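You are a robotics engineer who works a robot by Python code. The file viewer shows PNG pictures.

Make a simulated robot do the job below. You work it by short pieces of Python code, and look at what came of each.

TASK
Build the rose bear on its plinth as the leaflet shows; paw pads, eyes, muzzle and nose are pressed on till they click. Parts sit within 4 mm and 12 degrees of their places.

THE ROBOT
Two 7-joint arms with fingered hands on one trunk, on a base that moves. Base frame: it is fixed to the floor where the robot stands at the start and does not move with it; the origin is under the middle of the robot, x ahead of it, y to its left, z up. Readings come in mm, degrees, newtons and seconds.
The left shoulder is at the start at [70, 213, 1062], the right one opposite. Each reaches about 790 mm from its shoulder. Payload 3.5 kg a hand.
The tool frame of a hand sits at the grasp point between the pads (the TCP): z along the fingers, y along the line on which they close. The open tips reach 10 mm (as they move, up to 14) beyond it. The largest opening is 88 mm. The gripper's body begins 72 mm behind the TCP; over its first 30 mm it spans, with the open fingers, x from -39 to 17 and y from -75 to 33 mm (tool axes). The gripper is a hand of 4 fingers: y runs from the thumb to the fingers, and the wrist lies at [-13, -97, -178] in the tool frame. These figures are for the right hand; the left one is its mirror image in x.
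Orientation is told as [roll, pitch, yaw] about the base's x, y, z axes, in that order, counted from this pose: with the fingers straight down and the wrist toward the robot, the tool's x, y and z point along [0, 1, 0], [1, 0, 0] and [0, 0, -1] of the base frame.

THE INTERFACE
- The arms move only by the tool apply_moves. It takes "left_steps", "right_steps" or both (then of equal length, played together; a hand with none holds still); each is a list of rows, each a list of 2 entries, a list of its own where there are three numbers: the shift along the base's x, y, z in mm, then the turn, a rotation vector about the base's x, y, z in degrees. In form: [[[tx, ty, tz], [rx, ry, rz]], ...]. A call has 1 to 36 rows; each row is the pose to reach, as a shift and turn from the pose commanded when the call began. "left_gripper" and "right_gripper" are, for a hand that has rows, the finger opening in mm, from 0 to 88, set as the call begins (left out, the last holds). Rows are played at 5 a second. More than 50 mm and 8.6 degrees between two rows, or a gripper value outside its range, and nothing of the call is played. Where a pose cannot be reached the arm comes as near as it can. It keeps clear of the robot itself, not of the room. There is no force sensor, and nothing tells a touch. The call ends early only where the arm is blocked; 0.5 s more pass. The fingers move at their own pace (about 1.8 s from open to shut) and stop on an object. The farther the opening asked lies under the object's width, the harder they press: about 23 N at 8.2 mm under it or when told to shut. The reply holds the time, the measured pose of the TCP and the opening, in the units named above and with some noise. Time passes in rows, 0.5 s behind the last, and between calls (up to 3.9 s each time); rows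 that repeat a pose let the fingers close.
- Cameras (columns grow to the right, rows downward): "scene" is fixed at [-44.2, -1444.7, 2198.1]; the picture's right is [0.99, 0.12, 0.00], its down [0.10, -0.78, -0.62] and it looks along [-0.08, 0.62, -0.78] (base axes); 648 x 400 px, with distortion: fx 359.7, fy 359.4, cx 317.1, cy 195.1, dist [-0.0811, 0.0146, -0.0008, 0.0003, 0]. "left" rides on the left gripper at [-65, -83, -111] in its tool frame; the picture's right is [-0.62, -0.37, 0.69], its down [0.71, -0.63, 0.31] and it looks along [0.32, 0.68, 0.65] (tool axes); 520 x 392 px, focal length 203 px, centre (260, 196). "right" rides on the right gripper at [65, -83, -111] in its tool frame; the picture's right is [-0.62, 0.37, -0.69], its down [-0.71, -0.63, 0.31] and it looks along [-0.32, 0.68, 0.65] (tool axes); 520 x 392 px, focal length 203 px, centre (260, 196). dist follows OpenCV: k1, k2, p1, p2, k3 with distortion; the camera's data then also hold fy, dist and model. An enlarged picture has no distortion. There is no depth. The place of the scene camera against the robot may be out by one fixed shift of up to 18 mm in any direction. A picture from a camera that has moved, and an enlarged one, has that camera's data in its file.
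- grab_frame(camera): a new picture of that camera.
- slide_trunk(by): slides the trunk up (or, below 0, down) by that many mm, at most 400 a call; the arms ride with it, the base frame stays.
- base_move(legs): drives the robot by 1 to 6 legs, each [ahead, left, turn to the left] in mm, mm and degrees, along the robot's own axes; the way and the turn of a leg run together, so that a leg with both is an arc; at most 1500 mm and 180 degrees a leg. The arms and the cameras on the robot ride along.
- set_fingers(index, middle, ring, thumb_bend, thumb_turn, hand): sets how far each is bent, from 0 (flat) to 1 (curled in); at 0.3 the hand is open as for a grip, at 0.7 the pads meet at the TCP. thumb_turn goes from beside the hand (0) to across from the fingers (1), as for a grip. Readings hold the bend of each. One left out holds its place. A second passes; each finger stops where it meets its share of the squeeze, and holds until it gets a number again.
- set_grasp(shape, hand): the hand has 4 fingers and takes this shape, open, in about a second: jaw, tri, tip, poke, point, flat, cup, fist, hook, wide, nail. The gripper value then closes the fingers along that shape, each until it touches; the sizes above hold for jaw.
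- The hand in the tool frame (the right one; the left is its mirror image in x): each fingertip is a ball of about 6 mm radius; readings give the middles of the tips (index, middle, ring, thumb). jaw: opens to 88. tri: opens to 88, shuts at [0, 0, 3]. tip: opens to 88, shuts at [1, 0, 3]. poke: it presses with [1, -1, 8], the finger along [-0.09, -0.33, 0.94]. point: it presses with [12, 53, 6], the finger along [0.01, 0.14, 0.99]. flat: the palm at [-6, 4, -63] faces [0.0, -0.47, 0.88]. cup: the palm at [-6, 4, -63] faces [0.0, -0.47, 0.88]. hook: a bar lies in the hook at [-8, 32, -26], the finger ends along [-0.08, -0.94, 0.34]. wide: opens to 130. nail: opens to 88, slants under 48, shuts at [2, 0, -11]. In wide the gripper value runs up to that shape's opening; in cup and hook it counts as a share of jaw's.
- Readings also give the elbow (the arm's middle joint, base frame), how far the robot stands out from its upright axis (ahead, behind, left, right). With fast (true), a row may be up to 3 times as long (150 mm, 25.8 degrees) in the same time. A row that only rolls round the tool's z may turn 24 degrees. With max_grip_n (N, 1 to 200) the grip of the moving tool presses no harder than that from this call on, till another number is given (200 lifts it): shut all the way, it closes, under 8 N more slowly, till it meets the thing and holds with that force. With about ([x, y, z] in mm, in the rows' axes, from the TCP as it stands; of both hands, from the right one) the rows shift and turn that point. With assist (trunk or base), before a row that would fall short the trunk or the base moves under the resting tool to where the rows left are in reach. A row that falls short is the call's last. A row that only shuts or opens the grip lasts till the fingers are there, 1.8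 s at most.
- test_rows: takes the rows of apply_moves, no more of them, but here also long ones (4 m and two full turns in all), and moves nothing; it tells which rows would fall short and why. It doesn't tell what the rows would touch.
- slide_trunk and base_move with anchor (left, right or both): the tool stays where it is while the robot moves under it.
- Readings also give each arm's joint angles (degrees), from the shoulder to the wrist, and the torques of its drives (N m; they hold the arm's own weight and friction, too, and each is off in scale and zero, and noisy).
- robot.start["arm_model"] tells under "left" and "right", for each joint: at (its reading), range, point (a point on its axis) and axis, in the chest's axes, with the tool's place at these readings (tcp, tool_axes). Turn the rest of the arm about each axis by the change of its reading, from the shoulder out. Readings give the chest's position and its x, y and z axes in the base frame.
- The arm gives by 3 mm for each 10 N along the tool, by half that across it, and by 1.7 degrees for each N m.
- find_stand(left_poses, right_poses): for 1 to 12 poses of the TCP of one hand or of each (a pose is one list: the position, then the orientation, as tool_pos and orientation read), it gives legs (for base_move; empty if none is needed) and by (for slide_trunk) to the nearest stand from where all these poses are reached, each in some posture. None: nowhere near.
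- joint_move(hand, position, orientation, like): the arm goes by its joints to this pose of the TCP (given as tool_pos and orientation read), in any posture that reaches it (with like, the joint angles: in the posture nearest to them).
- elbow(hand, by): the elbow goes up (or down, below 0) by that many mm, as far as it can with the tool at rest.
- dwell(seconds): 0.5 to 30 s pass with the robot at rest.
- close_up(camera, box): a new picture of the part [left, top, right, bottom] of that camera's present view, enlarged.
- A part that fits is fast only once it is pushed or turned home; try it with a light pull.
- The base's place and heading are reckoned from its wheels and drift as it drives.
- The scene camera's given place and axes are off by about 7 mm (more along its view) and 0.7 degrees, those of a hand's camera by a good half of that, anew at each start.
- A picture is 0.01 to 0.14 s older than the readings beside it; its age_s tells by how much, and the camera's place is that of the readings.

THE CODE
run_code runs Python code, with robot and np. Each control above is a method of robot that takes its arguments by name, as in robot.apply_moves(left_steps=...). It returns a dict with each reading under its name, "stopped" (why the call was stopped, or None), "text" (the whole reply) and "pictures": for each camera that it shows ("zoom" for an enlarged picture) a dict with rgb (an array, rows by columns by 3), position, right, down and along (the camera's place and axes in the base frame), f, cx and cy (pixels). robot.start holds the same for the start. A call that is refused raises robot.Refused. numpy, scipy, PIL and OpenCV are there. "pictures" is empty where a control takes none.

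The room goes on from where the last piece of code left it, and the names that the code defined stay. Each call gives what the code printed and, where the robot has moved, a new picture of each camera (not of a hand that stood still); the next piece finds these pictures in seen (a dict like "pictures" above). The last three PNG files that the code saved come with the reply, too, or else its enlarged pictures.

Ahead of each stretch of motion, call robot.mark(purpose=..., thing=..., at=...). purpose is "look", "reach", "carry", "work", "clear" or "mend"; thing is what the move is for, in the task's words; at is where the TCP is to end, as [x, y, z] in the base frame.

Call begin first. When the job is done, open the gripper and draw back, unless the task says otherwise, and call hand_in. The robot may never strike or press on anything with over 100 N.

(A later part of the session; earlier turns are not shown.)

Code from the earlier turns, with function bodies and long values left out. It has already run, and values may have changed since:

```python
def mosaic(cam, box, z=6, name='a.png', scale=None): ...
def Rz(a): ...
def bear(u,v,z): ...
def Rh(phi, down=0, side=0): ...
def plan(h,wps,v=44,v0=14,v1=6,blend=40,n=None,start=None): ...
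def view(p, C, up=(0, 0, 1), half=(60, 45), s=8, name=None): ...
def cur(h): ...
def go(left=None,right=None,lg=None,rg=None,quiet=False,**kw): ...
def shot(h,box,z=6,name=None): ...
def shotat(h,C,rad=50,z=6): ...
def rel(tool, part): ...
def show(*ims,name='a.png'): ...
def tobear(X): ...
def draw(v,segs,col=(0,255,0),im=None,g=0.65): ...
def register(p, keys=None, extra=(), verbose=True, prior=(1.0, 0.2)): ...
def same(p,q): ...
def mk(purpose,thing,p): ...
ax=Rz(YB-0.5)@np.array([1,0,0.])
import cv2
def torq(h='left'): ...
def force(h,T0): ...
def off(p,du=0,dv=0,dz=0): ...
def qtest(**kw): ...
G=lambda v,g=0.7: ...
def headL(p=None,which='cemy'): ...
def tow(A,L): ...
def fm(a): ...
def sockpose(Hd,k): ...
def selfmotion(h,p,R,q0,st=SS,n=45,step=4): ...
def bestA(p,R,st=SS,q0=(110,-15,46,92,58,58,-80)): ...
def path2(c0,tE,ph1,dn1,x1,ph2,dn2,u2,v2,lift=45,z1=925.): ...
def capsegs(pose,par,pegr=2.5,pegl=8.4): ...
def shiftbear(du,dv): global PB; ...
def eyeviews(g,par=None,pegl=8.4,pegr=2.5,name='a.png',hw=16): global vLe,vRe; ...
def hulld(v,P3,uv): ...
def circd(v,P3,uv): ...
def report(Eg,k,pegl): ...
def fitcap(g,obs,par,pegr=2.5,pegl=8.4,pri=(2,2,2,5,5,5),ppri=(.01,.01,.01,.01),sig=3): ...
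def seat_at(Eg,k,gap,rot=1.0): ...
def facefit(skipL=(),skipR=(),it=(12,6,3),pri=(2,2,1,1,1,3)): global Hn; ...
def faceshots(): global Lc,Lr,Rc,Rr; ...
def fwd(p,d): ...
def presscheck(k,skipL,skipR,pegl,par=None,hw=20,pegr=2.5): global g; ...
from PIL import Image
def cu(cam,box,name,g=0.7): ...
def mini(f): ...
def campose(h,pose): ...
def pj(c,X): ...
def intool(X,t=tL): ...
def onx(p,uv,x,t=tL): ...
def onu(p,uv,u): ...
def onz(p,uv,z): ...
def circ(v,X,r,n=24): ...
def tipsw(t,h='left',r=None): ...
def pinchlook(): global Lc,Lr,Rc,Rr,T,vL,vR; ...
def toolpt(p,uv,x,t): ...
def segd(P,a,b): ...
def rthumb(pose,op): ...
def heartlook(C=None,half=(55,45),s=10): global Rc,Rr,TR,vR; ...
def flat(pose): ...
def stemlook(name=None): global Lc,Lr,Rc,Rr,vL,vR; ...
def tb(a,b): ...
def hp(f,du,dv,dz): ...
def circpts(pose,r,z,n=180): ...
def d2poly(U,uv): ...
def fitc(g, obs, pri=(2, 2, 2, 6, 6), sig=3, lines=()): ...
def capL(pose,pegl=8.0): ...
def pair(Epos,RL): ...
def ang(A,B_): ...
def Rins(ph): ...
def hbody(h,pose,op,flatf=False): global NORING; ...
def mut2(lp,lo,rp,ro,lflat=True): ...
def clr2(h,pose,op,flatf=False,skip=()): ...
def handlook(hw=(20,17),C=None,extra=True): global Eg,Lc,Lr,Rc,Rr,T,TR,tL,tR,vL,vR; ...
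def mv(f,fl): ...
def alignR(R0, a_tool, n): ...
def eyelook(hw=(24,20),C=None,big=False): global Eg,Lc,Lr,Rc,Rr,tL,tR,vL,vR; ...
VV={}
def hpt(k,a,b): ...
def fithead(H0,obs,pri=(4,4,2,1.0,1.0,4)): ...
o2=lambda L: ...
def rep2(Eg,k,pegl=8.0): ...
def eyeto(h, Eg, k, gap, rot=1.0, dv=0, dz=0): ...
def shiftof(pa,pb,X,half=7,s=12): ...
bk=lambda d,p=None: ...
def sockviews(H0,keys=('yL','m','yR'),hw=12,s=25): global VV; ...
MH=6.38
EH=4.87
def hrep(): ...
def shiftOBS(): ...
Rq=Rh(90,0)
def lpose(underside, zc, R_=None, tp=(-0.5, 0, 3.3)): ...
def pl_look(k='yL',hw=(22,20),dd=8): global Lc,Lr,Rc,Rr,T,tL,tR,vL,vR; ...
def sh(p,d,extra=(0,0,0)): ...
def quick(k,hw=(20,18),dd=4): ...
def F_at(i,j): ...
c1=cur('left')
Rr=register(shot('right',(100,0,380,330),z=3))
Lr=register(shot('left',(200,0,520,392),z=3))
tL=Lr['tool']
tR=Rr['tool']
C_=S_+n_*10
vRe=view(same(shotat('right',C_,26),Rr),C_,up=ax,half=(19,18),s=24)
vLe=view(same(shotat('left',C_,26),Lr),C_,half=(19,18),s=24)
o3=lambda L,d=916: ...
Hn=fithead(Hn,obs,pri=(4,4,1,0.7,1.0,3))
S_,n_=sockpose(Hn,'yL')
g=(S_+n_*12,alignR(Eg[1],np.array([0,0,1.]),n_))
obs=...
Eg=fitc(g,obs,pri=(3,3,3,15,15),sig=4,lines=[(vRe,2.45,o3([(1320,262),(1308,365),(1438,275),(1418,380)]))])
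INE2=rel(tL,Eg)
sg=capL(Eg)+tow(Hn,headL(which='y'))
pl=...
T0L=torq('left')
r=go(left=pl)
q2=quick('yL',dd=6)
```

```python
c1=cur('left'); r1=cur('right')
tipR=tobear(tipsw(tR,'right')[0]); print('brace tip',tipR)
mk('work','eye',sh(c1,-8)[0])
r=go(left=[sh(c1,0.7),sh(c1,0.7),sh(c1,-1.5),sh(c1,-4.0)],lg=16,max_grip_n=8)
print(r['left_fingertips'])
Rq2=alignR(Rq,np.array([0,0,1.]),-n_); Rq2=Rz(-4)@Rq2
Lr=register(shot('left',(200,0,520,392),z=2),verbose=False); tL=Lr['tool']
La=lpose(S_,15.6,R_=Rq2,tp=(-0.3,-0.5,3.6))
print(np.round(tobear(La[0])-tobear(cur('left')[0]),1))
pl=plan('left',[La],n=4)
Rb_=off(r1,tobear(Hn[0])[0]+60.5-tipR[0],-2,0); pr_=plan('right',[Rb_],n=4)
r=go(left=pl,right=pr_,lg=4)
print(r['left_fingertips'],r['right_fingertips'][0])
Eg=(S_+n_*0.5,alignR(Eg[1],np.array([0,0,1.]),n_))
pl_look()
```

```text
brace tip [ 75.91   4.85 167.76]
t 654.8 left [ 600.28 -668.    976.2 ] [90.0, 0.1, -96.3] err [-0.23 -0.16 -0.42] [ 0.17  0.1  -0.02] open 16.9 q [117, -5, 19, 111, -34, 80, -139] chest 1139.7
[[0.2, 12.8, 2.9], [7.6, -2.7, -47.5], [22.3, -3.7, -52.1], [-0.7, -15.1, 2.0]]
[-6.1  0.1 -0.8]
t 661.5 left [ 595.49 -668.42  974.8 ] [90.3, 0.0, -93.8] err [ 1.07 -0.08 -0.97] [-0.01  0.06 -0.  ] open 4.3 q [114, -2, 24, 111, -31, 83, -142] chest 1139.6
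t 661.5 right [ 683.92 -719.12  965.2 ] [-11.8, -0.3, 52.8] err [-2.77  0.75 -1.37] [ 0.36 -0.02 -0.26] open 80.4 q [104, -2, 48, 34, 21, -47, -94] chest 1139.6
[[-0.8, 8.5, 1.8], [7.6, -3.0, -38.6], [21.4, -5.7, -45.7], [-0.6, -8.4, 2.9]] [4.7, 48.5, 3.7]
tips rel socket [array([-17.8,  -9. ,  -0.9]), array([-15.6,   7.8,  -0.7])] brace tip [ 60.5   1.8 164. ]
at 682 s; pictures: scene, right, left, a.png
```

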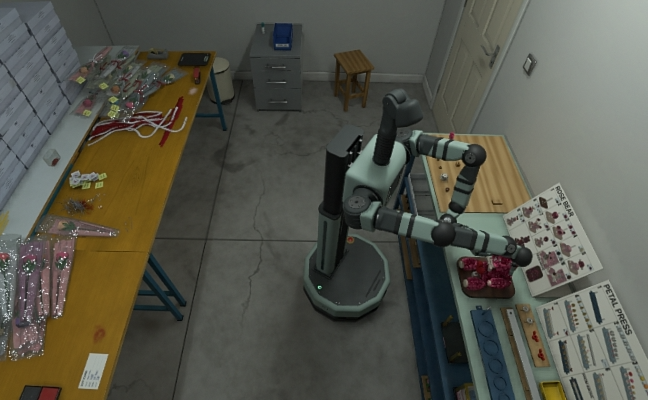

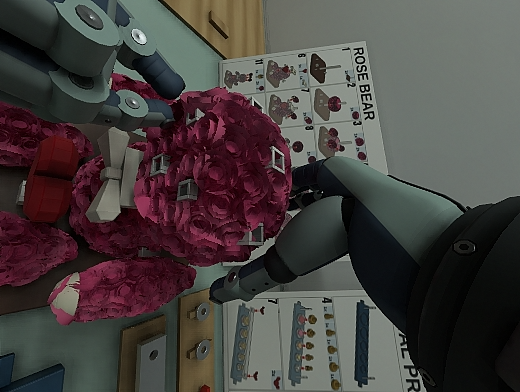

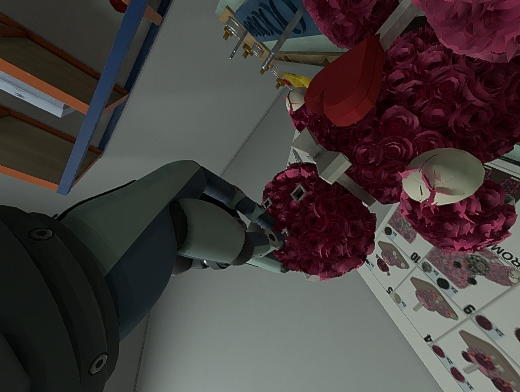

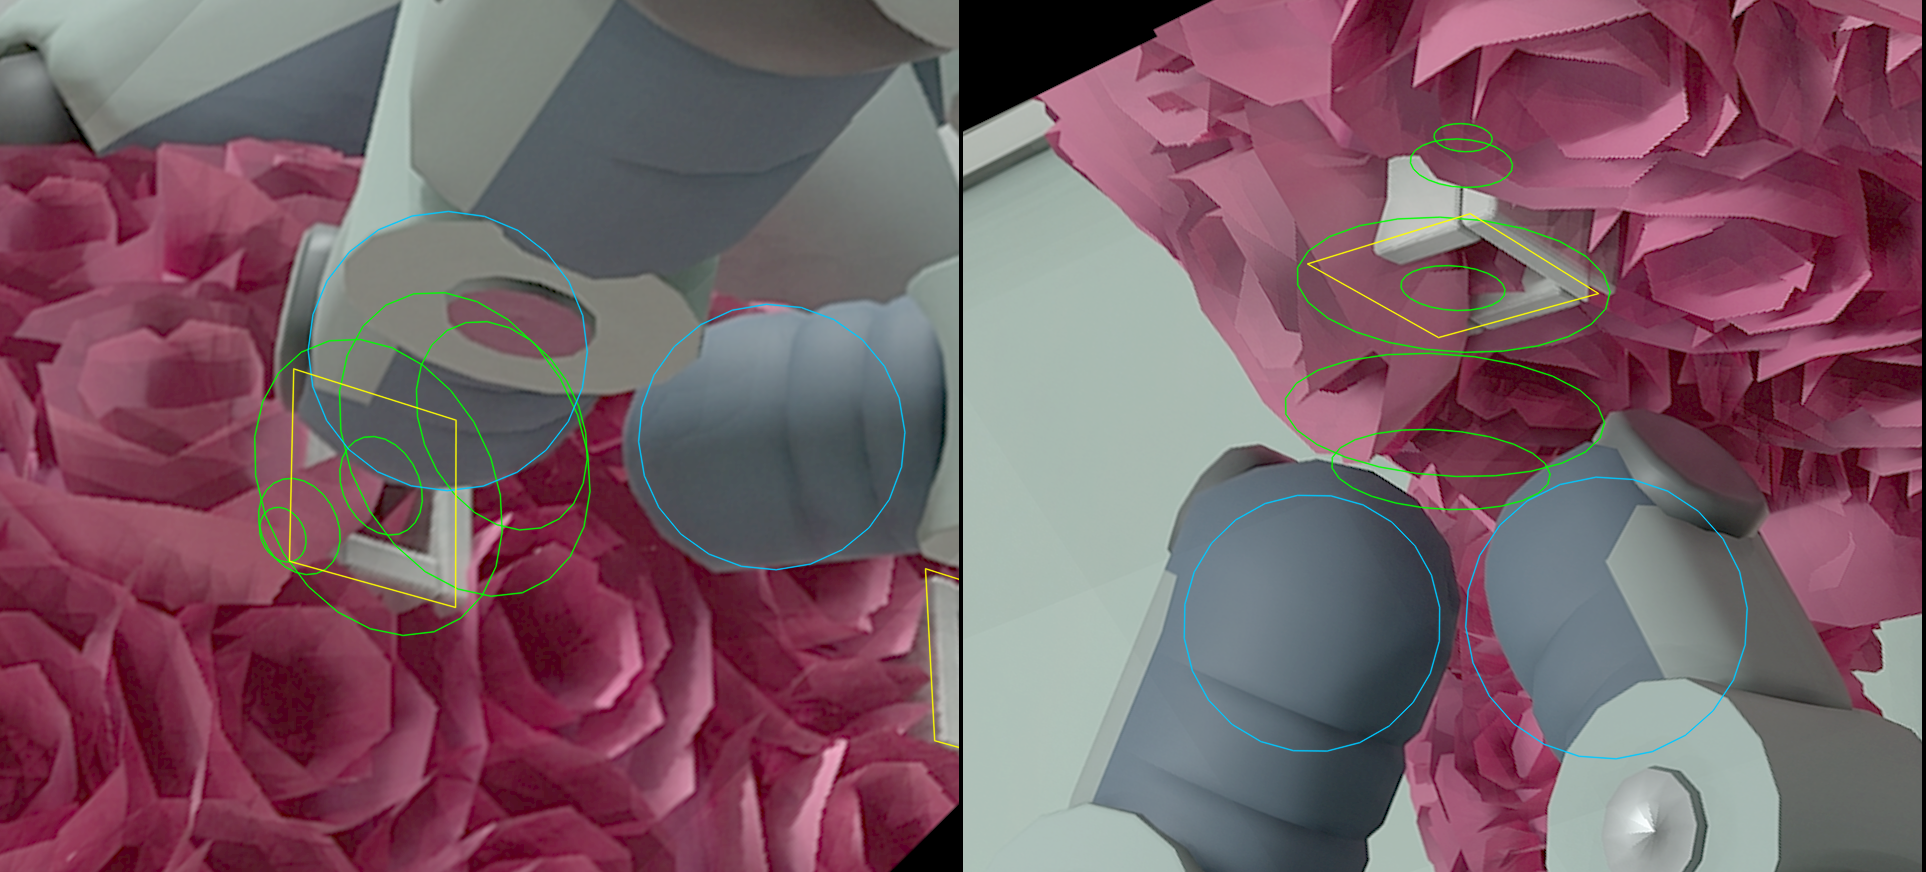

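```python
zr=cu('right',[0,110,220,330],'z1.png',0.55)
zl=cu('left',[290,0,520,260],'z2.png',0.5)
zs=cu('scene',[435,240,543,310],'z3.png',0.55)
```

```text
at 686 s; pictures: z1.png, z2.png, z3.png
```

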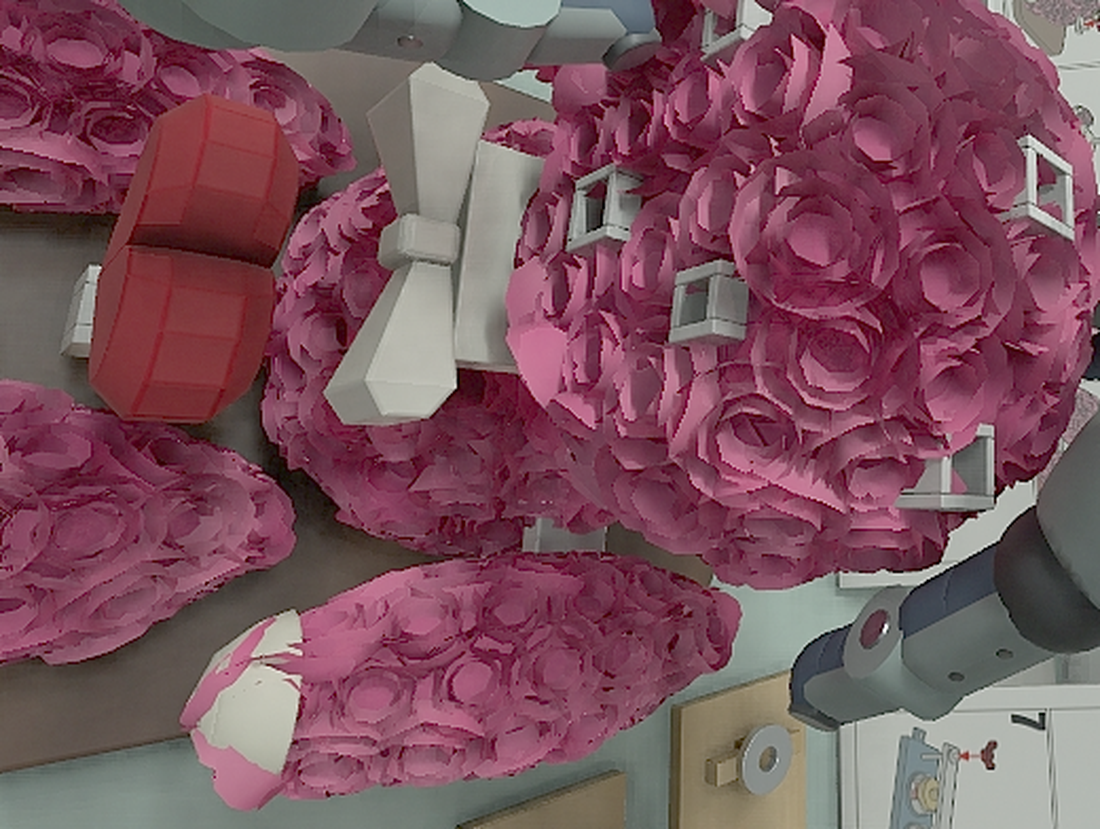

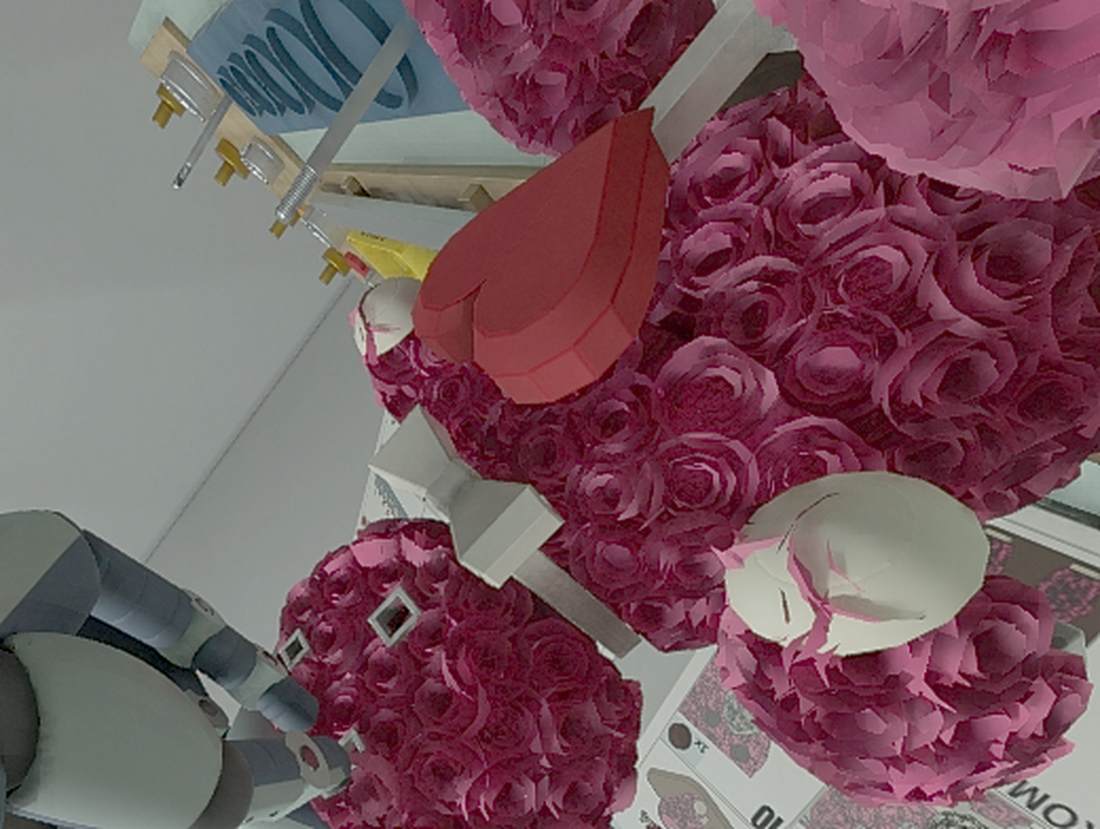

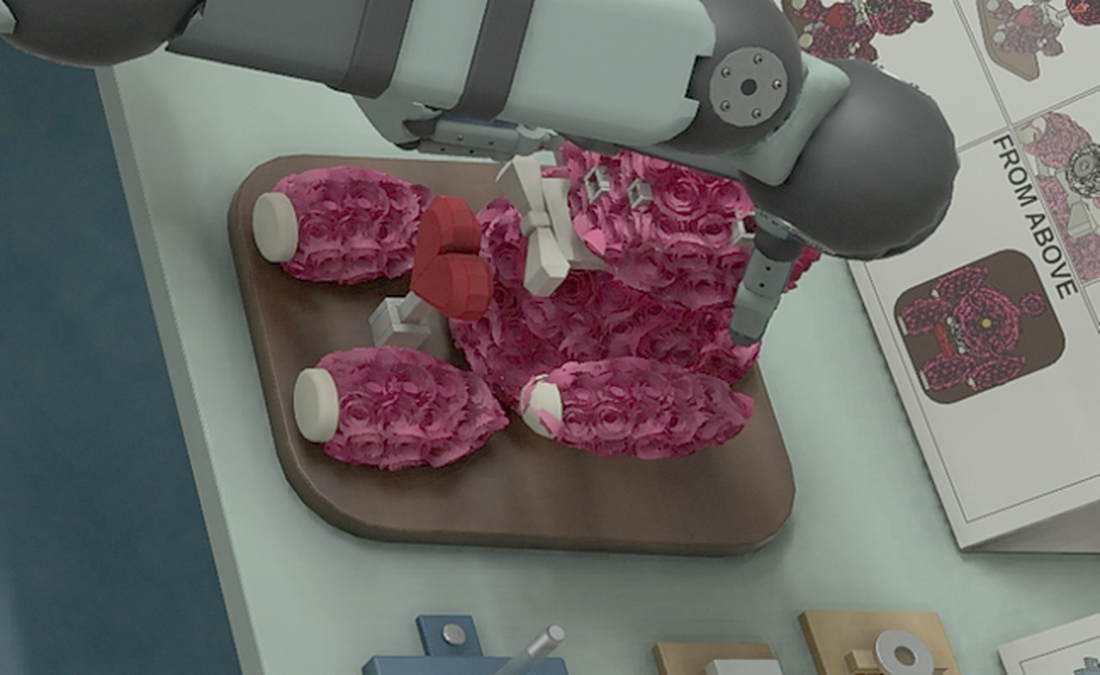

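```python
zs=cu('scene',[410,180,520,262],'z1.png',0.55)
zs=cu('scene',[360,225,470,308],'z2.png',0.5)
zr=cu('right',[0,0,220,150],'z3.png',0.55)
```

```text
at 690 s; pictures: z1.png, z2.png, z3.png
```

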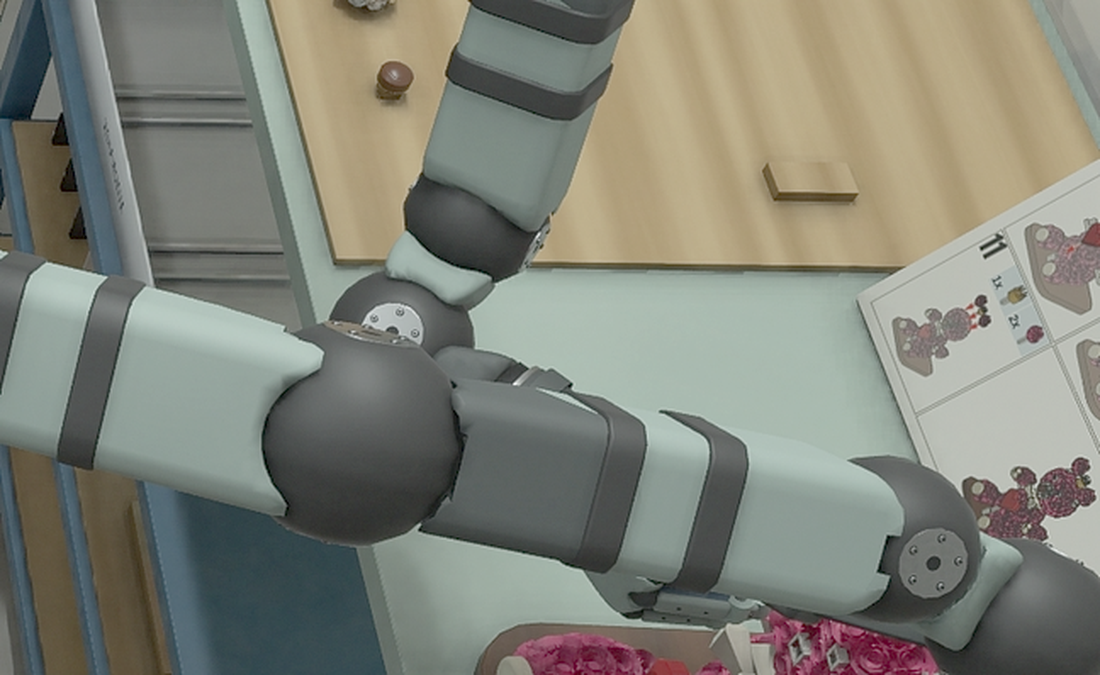

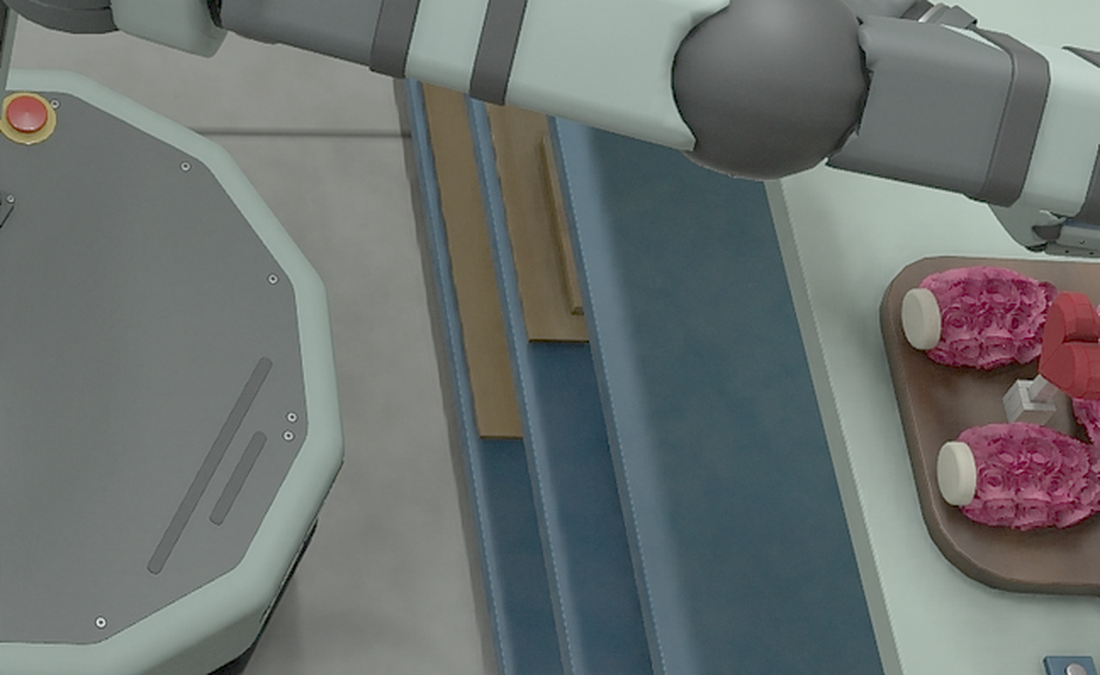

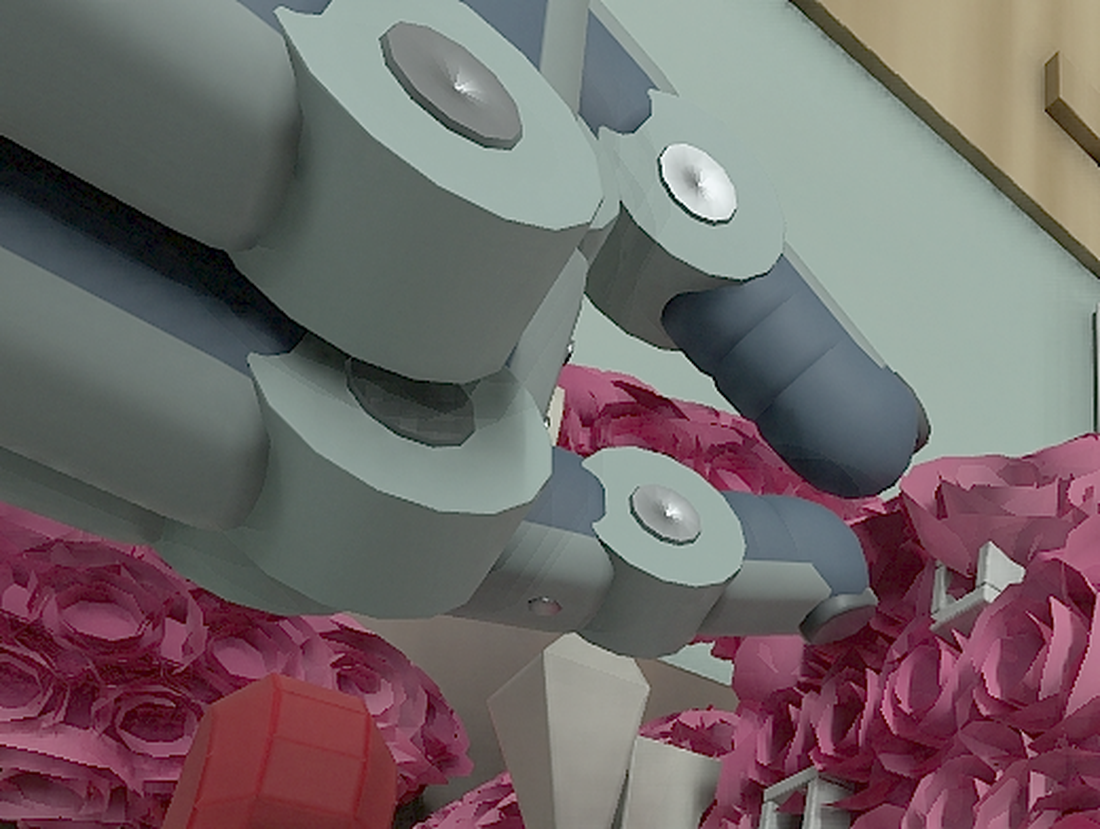

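```python
c1=cur('left'); r1=cur('right')
W2=(bear(-105,60,178),Rh(62,50,0))
pl=[c1]+plan('left',[off(c1,-18,6,0),W2],v=35)
pr_=plan('right',[off(r1,13,1,0)],n=3); prr=pr_+[pr_[-1]]*(len(pl)-3)
ok=qtest(left=pl,right=prr); print(ok,min(mut2(a,16,b,88,False) for a,b in zip(pl,prr)))
assert ok[0]
mk('mend','dropped eye',W2[0])
r=go(left=pl,right=prr,lg=30)
zl=cu('left',[300,90,520,300],'z1.png',0.55)
zr=cu('right',[0,0,220,260],'z2.png',0.55)
zs=cu('scene',[435,215,543,305],'z3.png',0.55)
```

```text
(True, 'test: every row is in reach') (50.1, 10, 24)
t 696.4 left [ 538.53 -634.69  975.5 ] [36.6, -17.6, -62.8] err [-1.33  0.01  1.02] [-0.   -0.07 -0.  ] open 28.8 q [54, 23, 111, 123, -11, 93, -163] chest 1140.0
t 696.4 right [ 696.61 -717.06  964.3 ] [-11.9, -0.2, 52.8] err [-2.93  0.6  -2.27] [ 0.22 -0.04 -0.26] open 78.6 q [98, -9, 42, 17, 16, -56, -90] chest 1140.0
at 699 s; pictures: scene, right, left, z1.png, z2.png, z3.png
```

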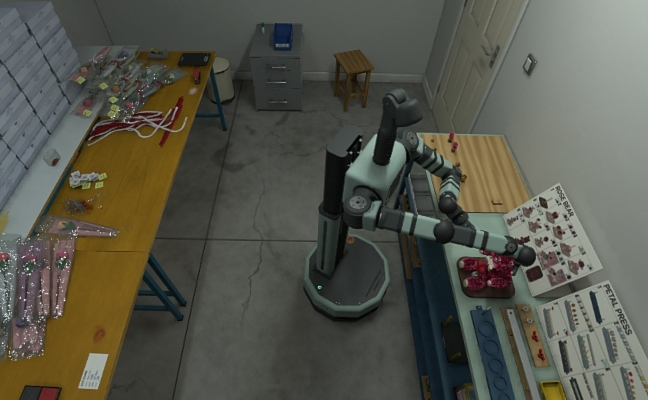

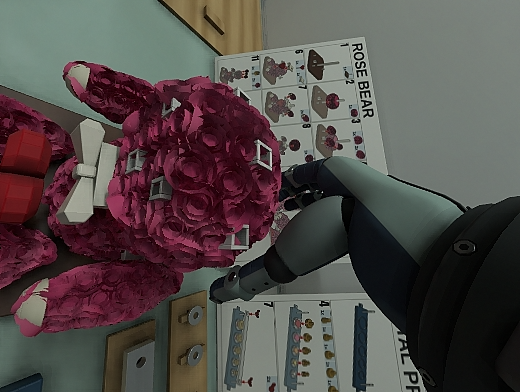

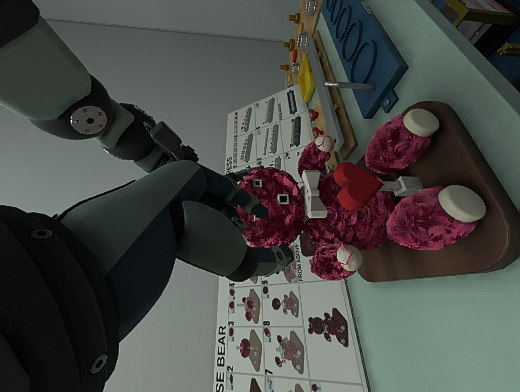

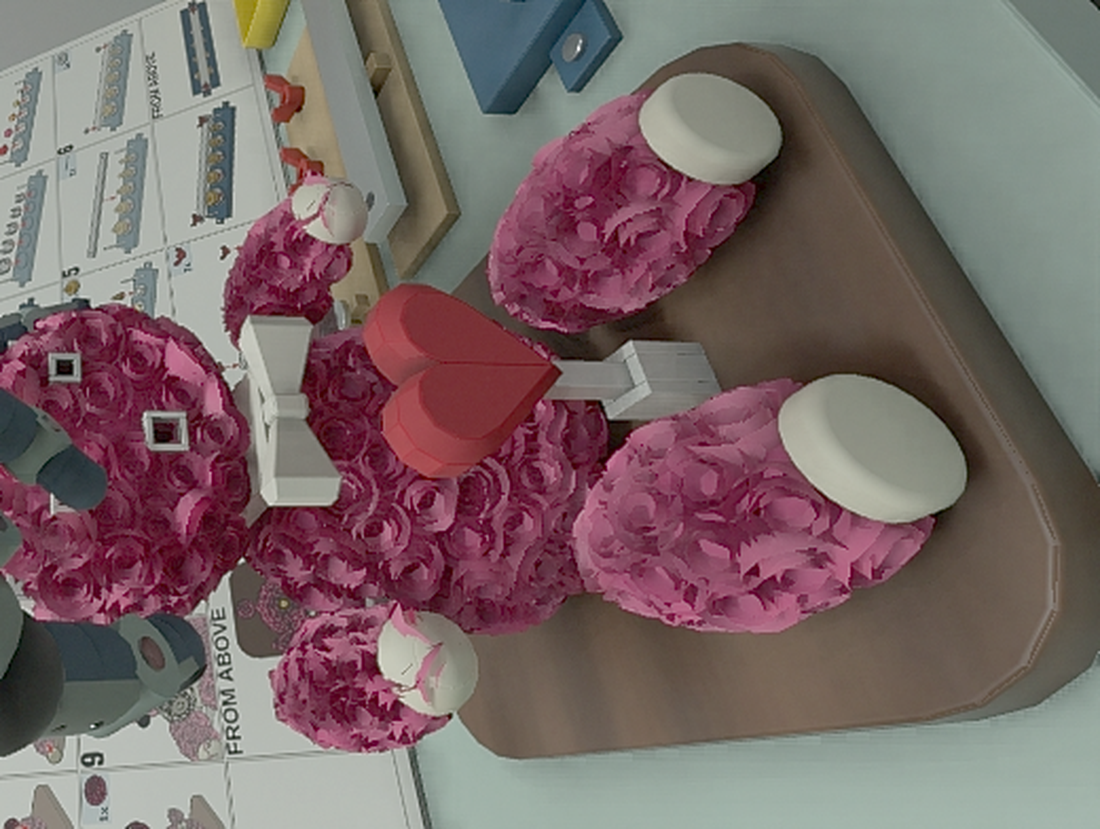

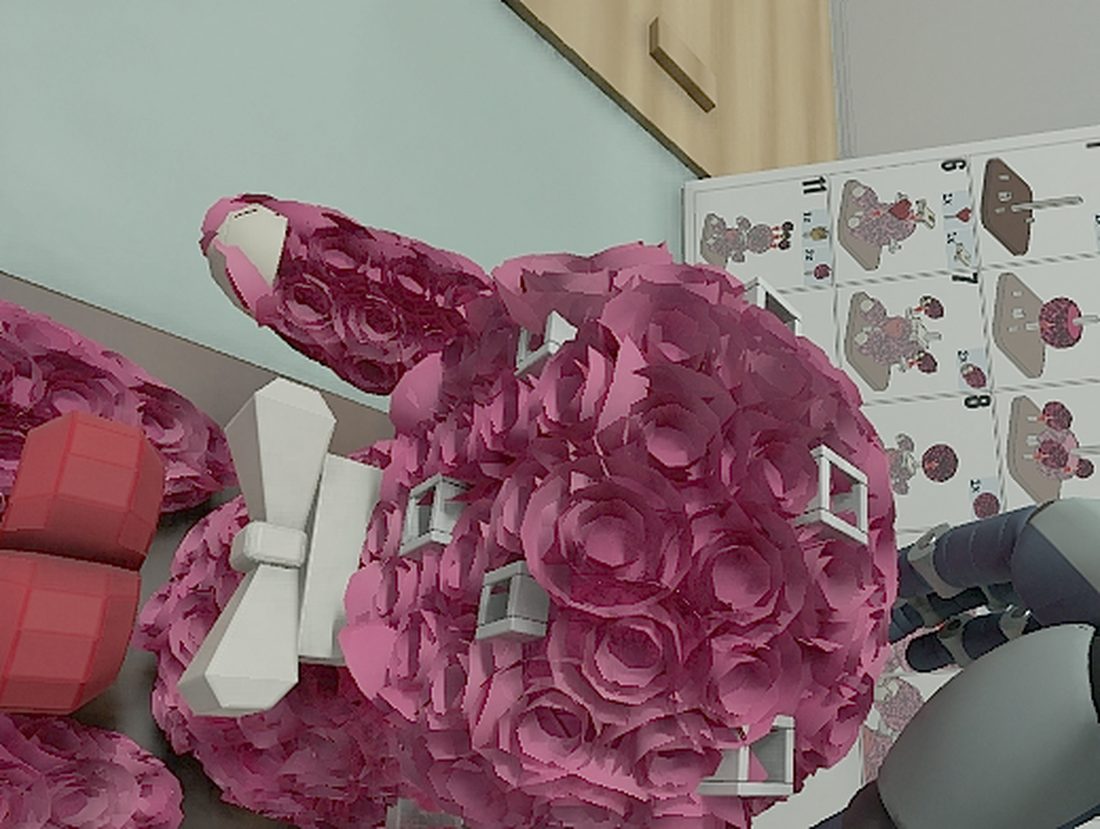

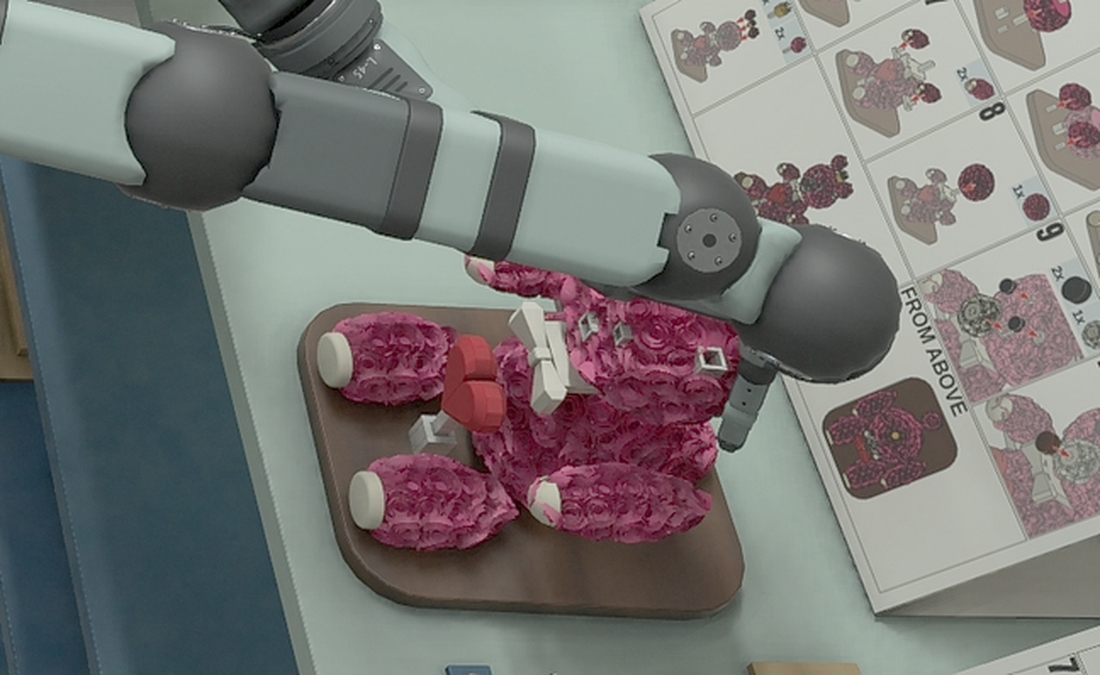

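```python
import time, inspect
def gam(a,g=0.7): return (255*(a/255.)**g).astype(np.uint8)
for c in ['scene','left','right']:
    p=robot.grab_frame(camera=c)['pictures'][c]
    im=cv2.resize(gam(p['rgb']),None,fx=2.6,fy=2.6,interpolation=cv2.INTER_CUBIC)
    Image.fromarray(im).save(f'{c}.png')
```

```text
at 704 s; pictures: scene.png, left.png, right.png
```

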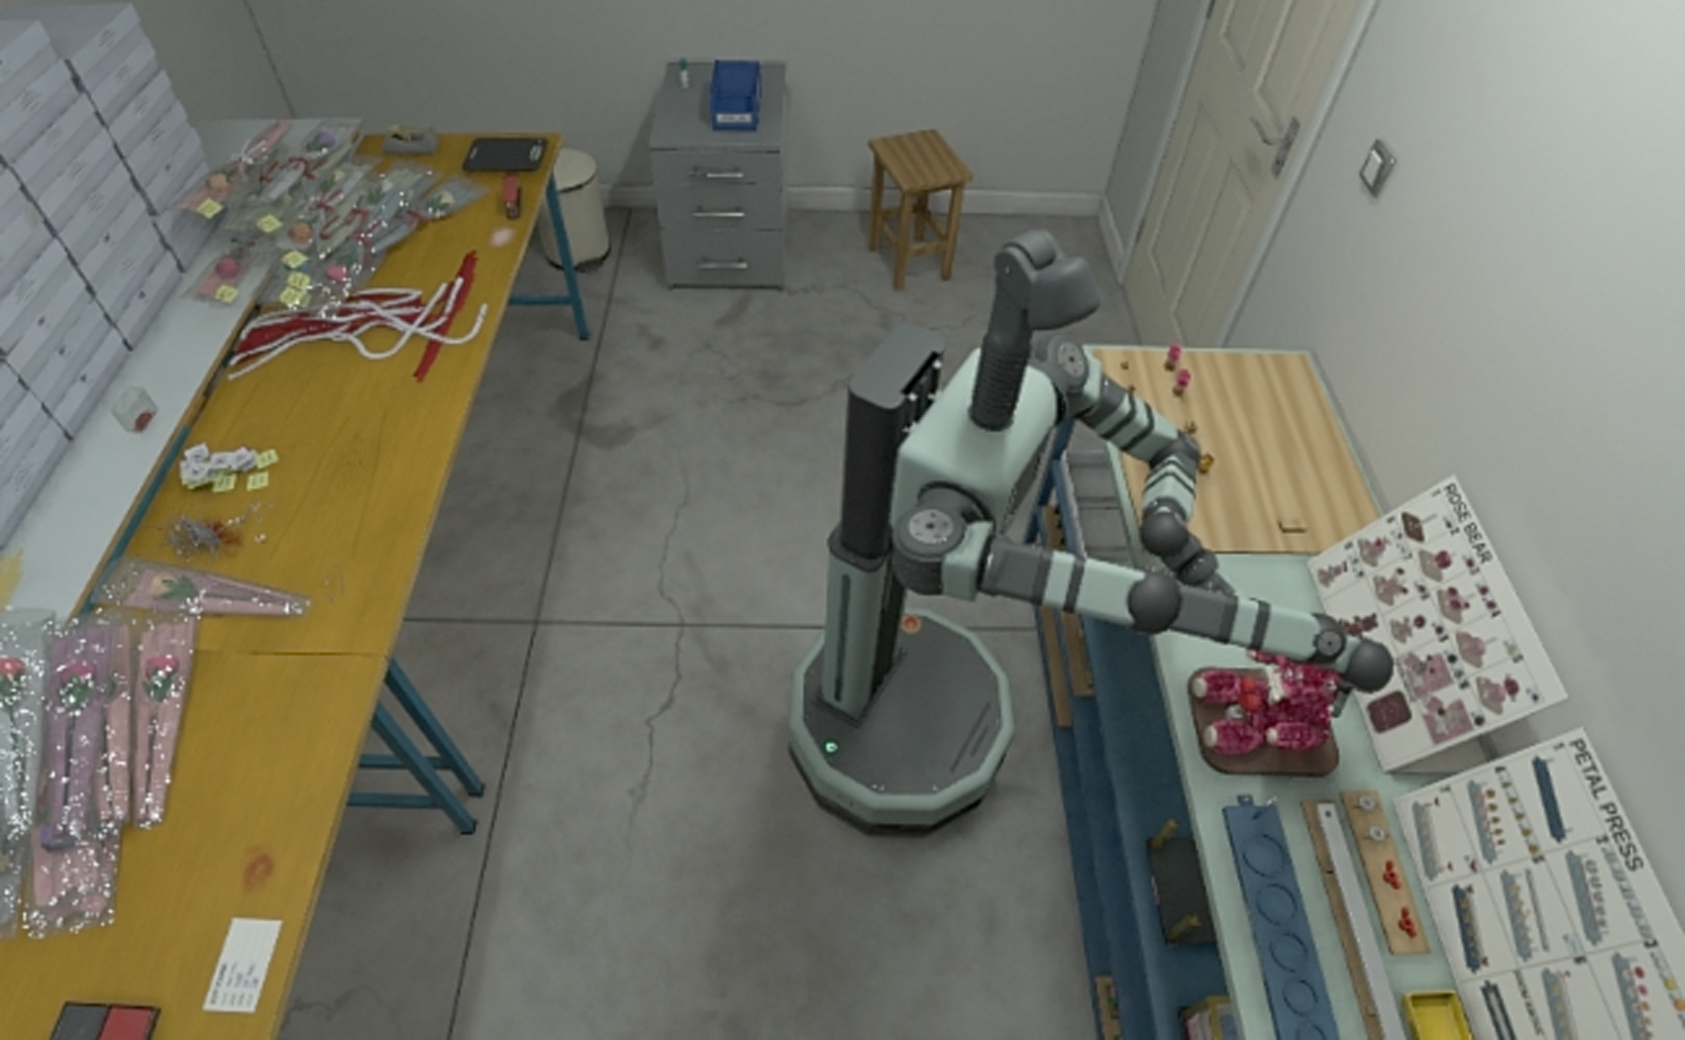

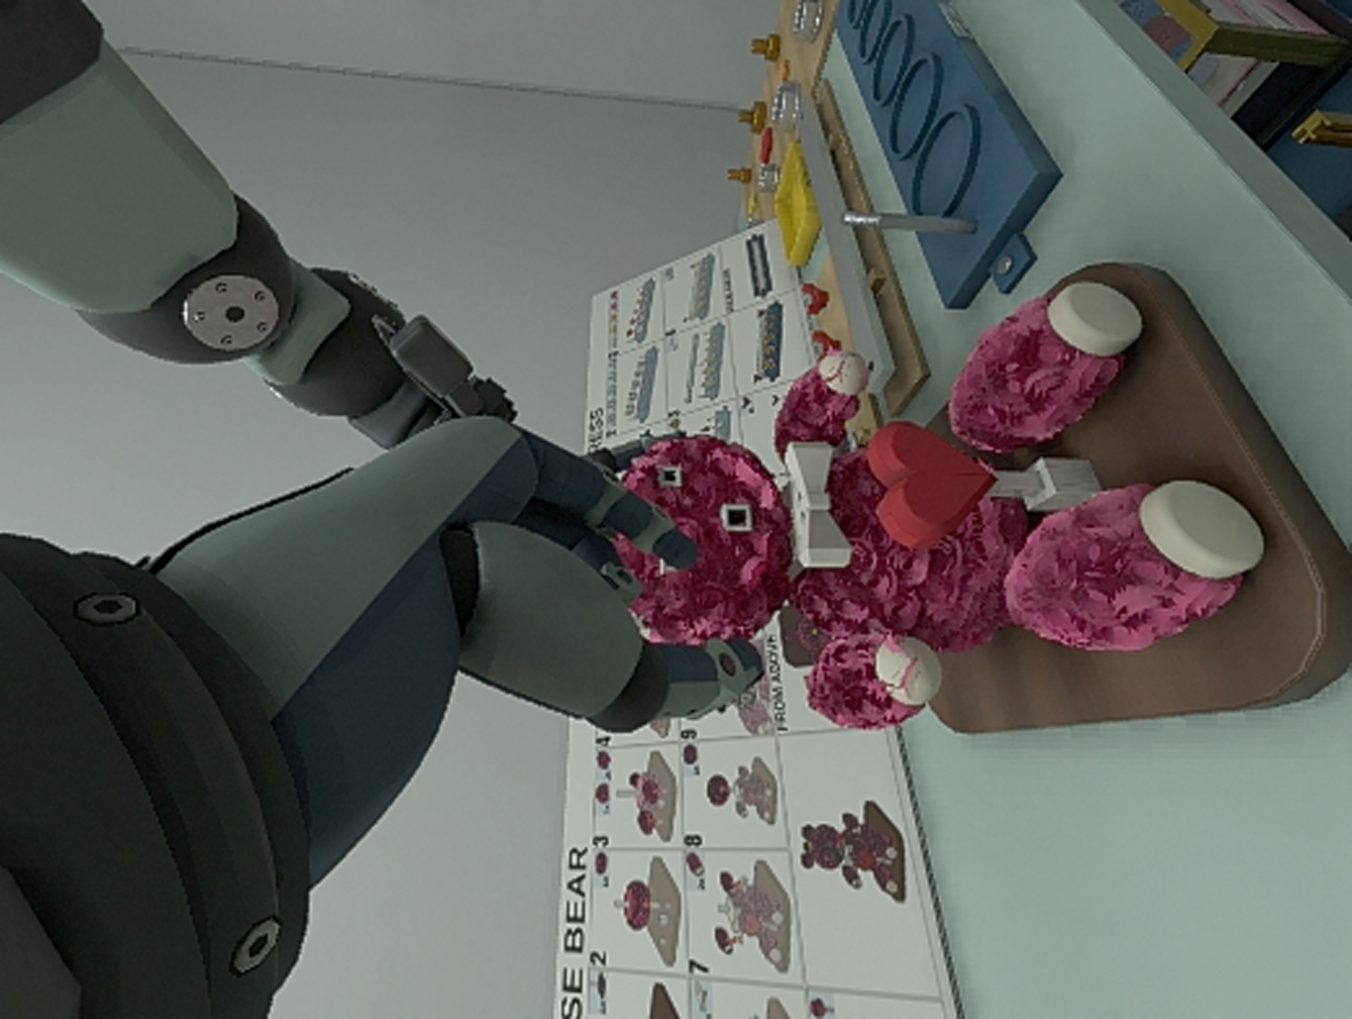

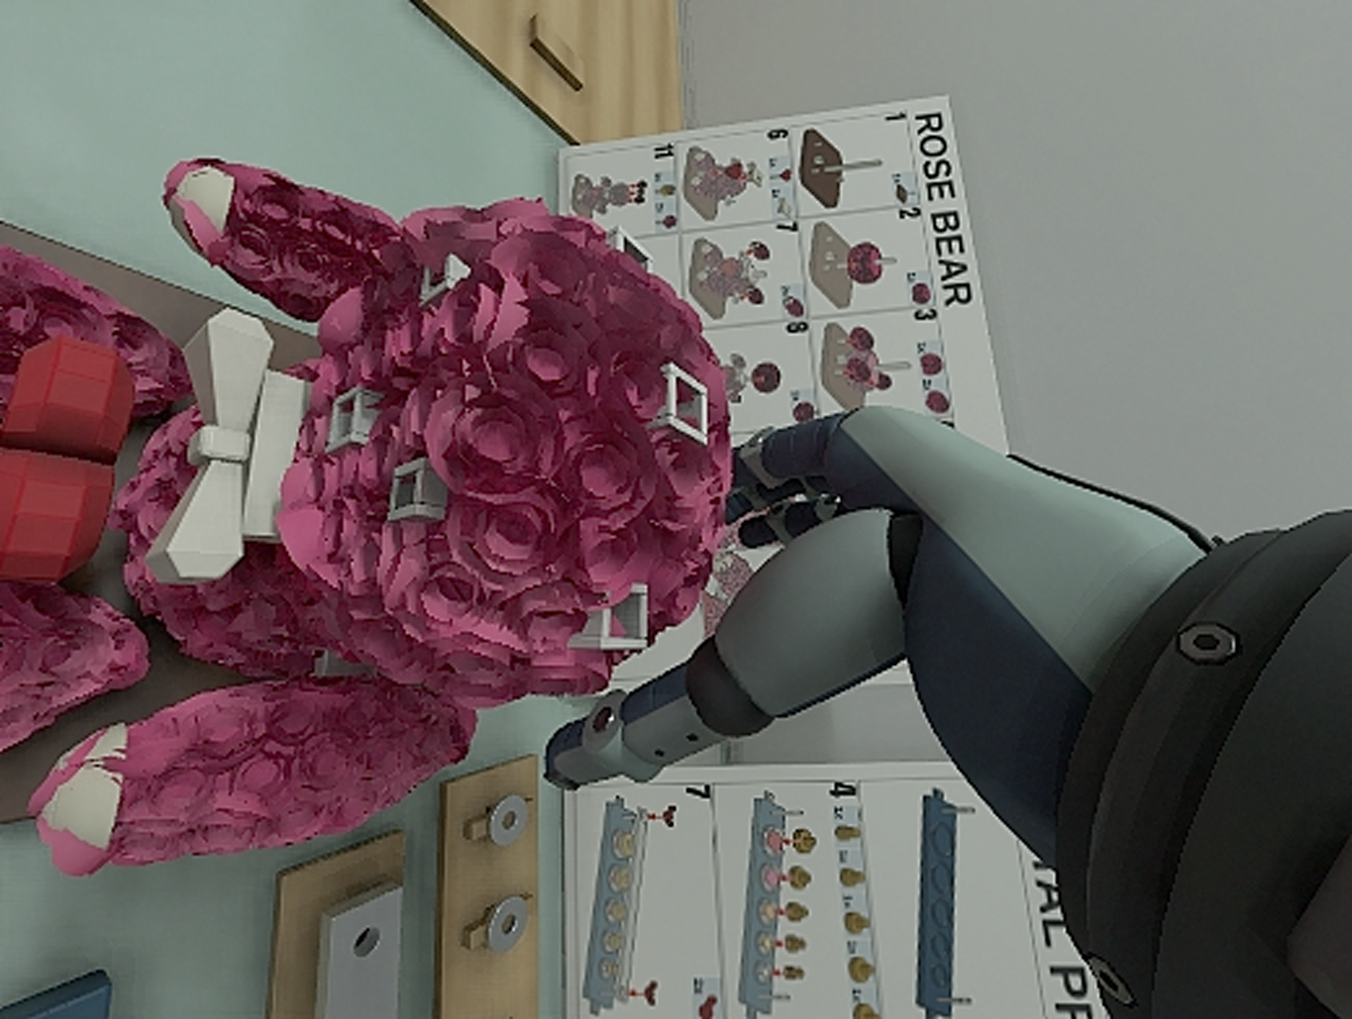

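```python
m1=mosaic('right',[0,100,150,290],z=6,name=None)
Image.fromarray(gam(m1['rgb'],0.55)).save('a.png')
m2=mosaic('left',[290,130,500,285],z=6,name=None)
Image.fromarray(gam(m2['rgb'],0.55)).save('b.png')
print(m1['rgb'].shape,m2['rgb'].shape)
```

```text
(1139, 896, 3) (933, 1259, 3)
at 715 s; pictures: a.png, b.png
```

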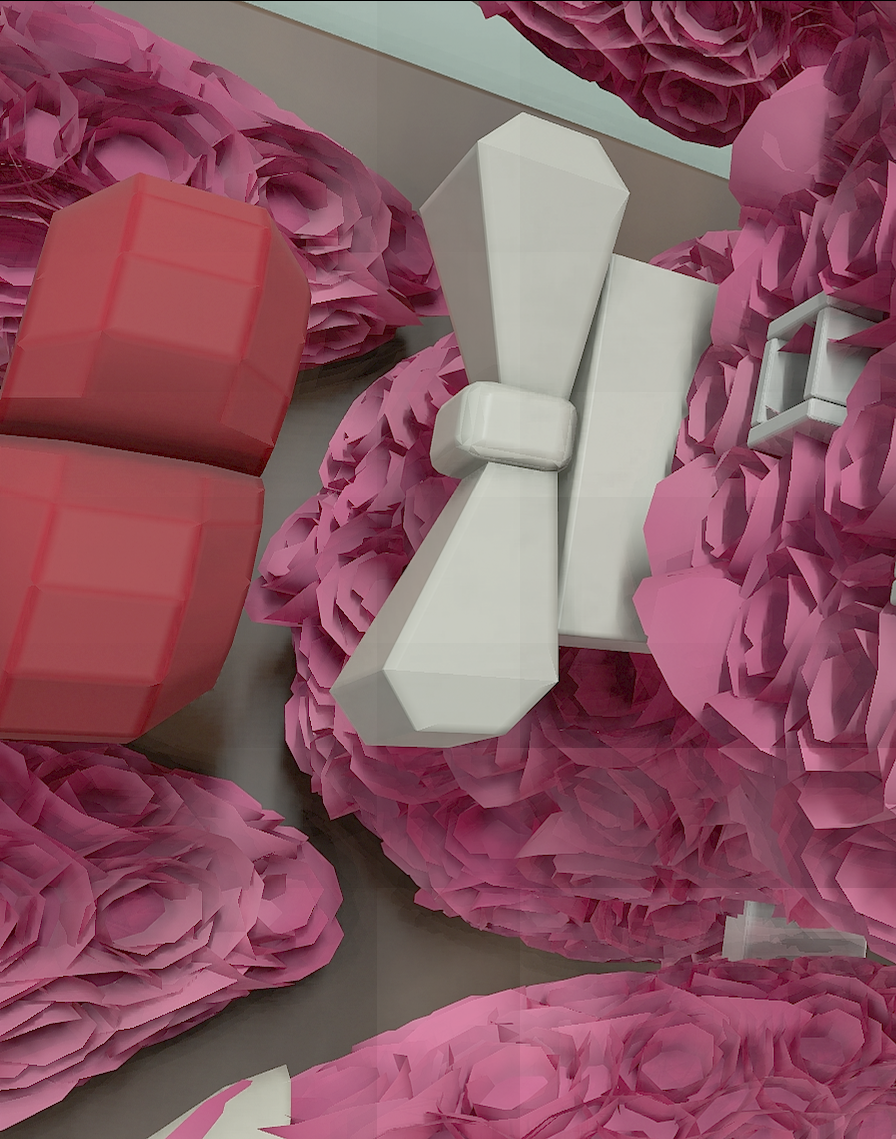

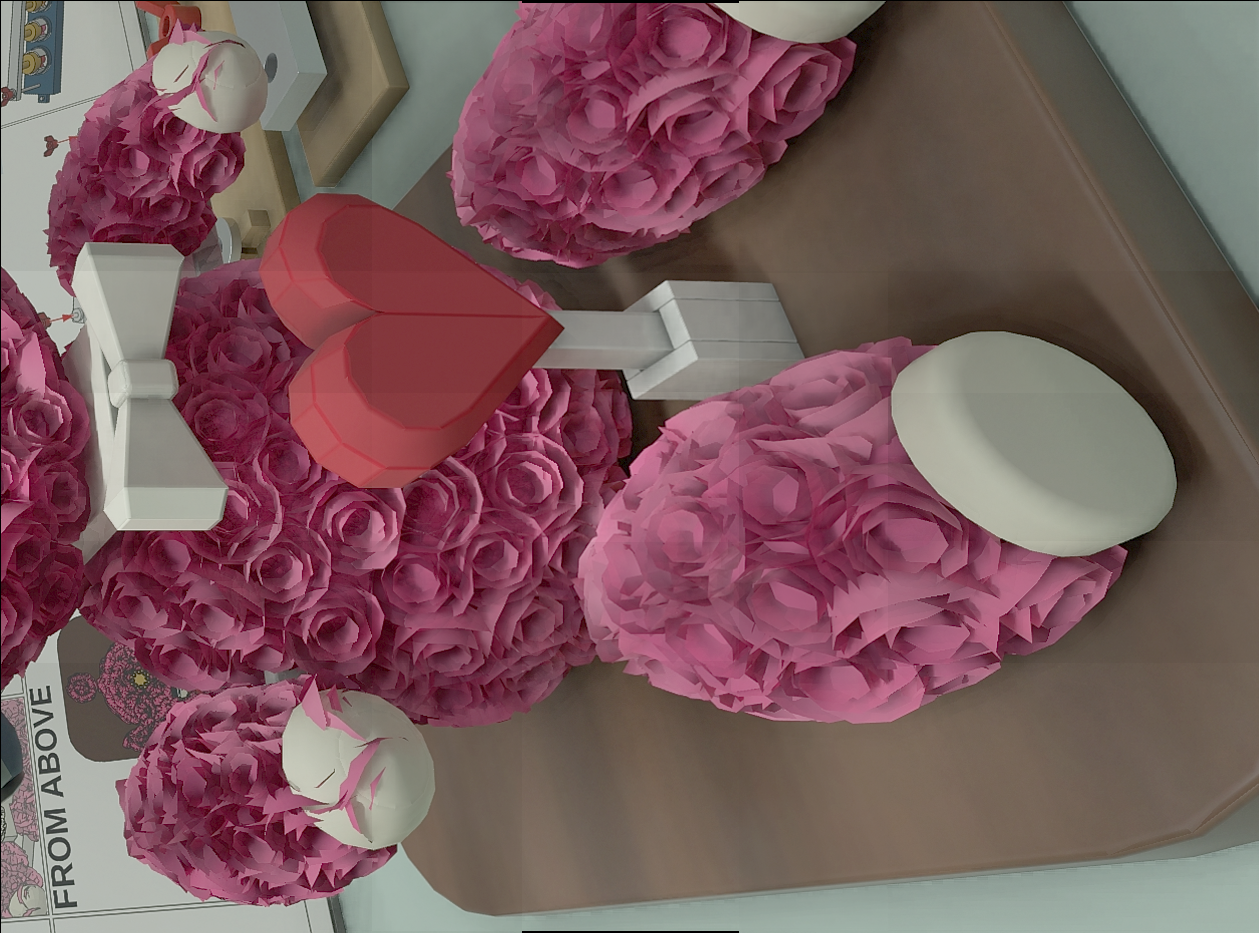

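```python
s1=mosaic('scene',[380,220,600,400],z=6,name=None)
Image.fromarray(gam(s1['rgb'],0.6)).save('a.png')
s2=mosaic('scene',[170,220,400,400],z=6,name=None)
Image.fromarray(gam(s2['rgb'],0.6)).save('b.png')
s3=mosaic('scene',[200,70,540,225],z=5,name=None)
Image.fromarray(gam(s3['rgb'],0.6)).save('c.png')
print(s1['rgb'].shape,s2['rgb'].shape,s3['rgb'].shape)
```

```text
(1067, 1334, 3) (1075, 1395, 3) (781, 1700, 3)
at 732 s; pictures: a.png, b.png, c.png
```

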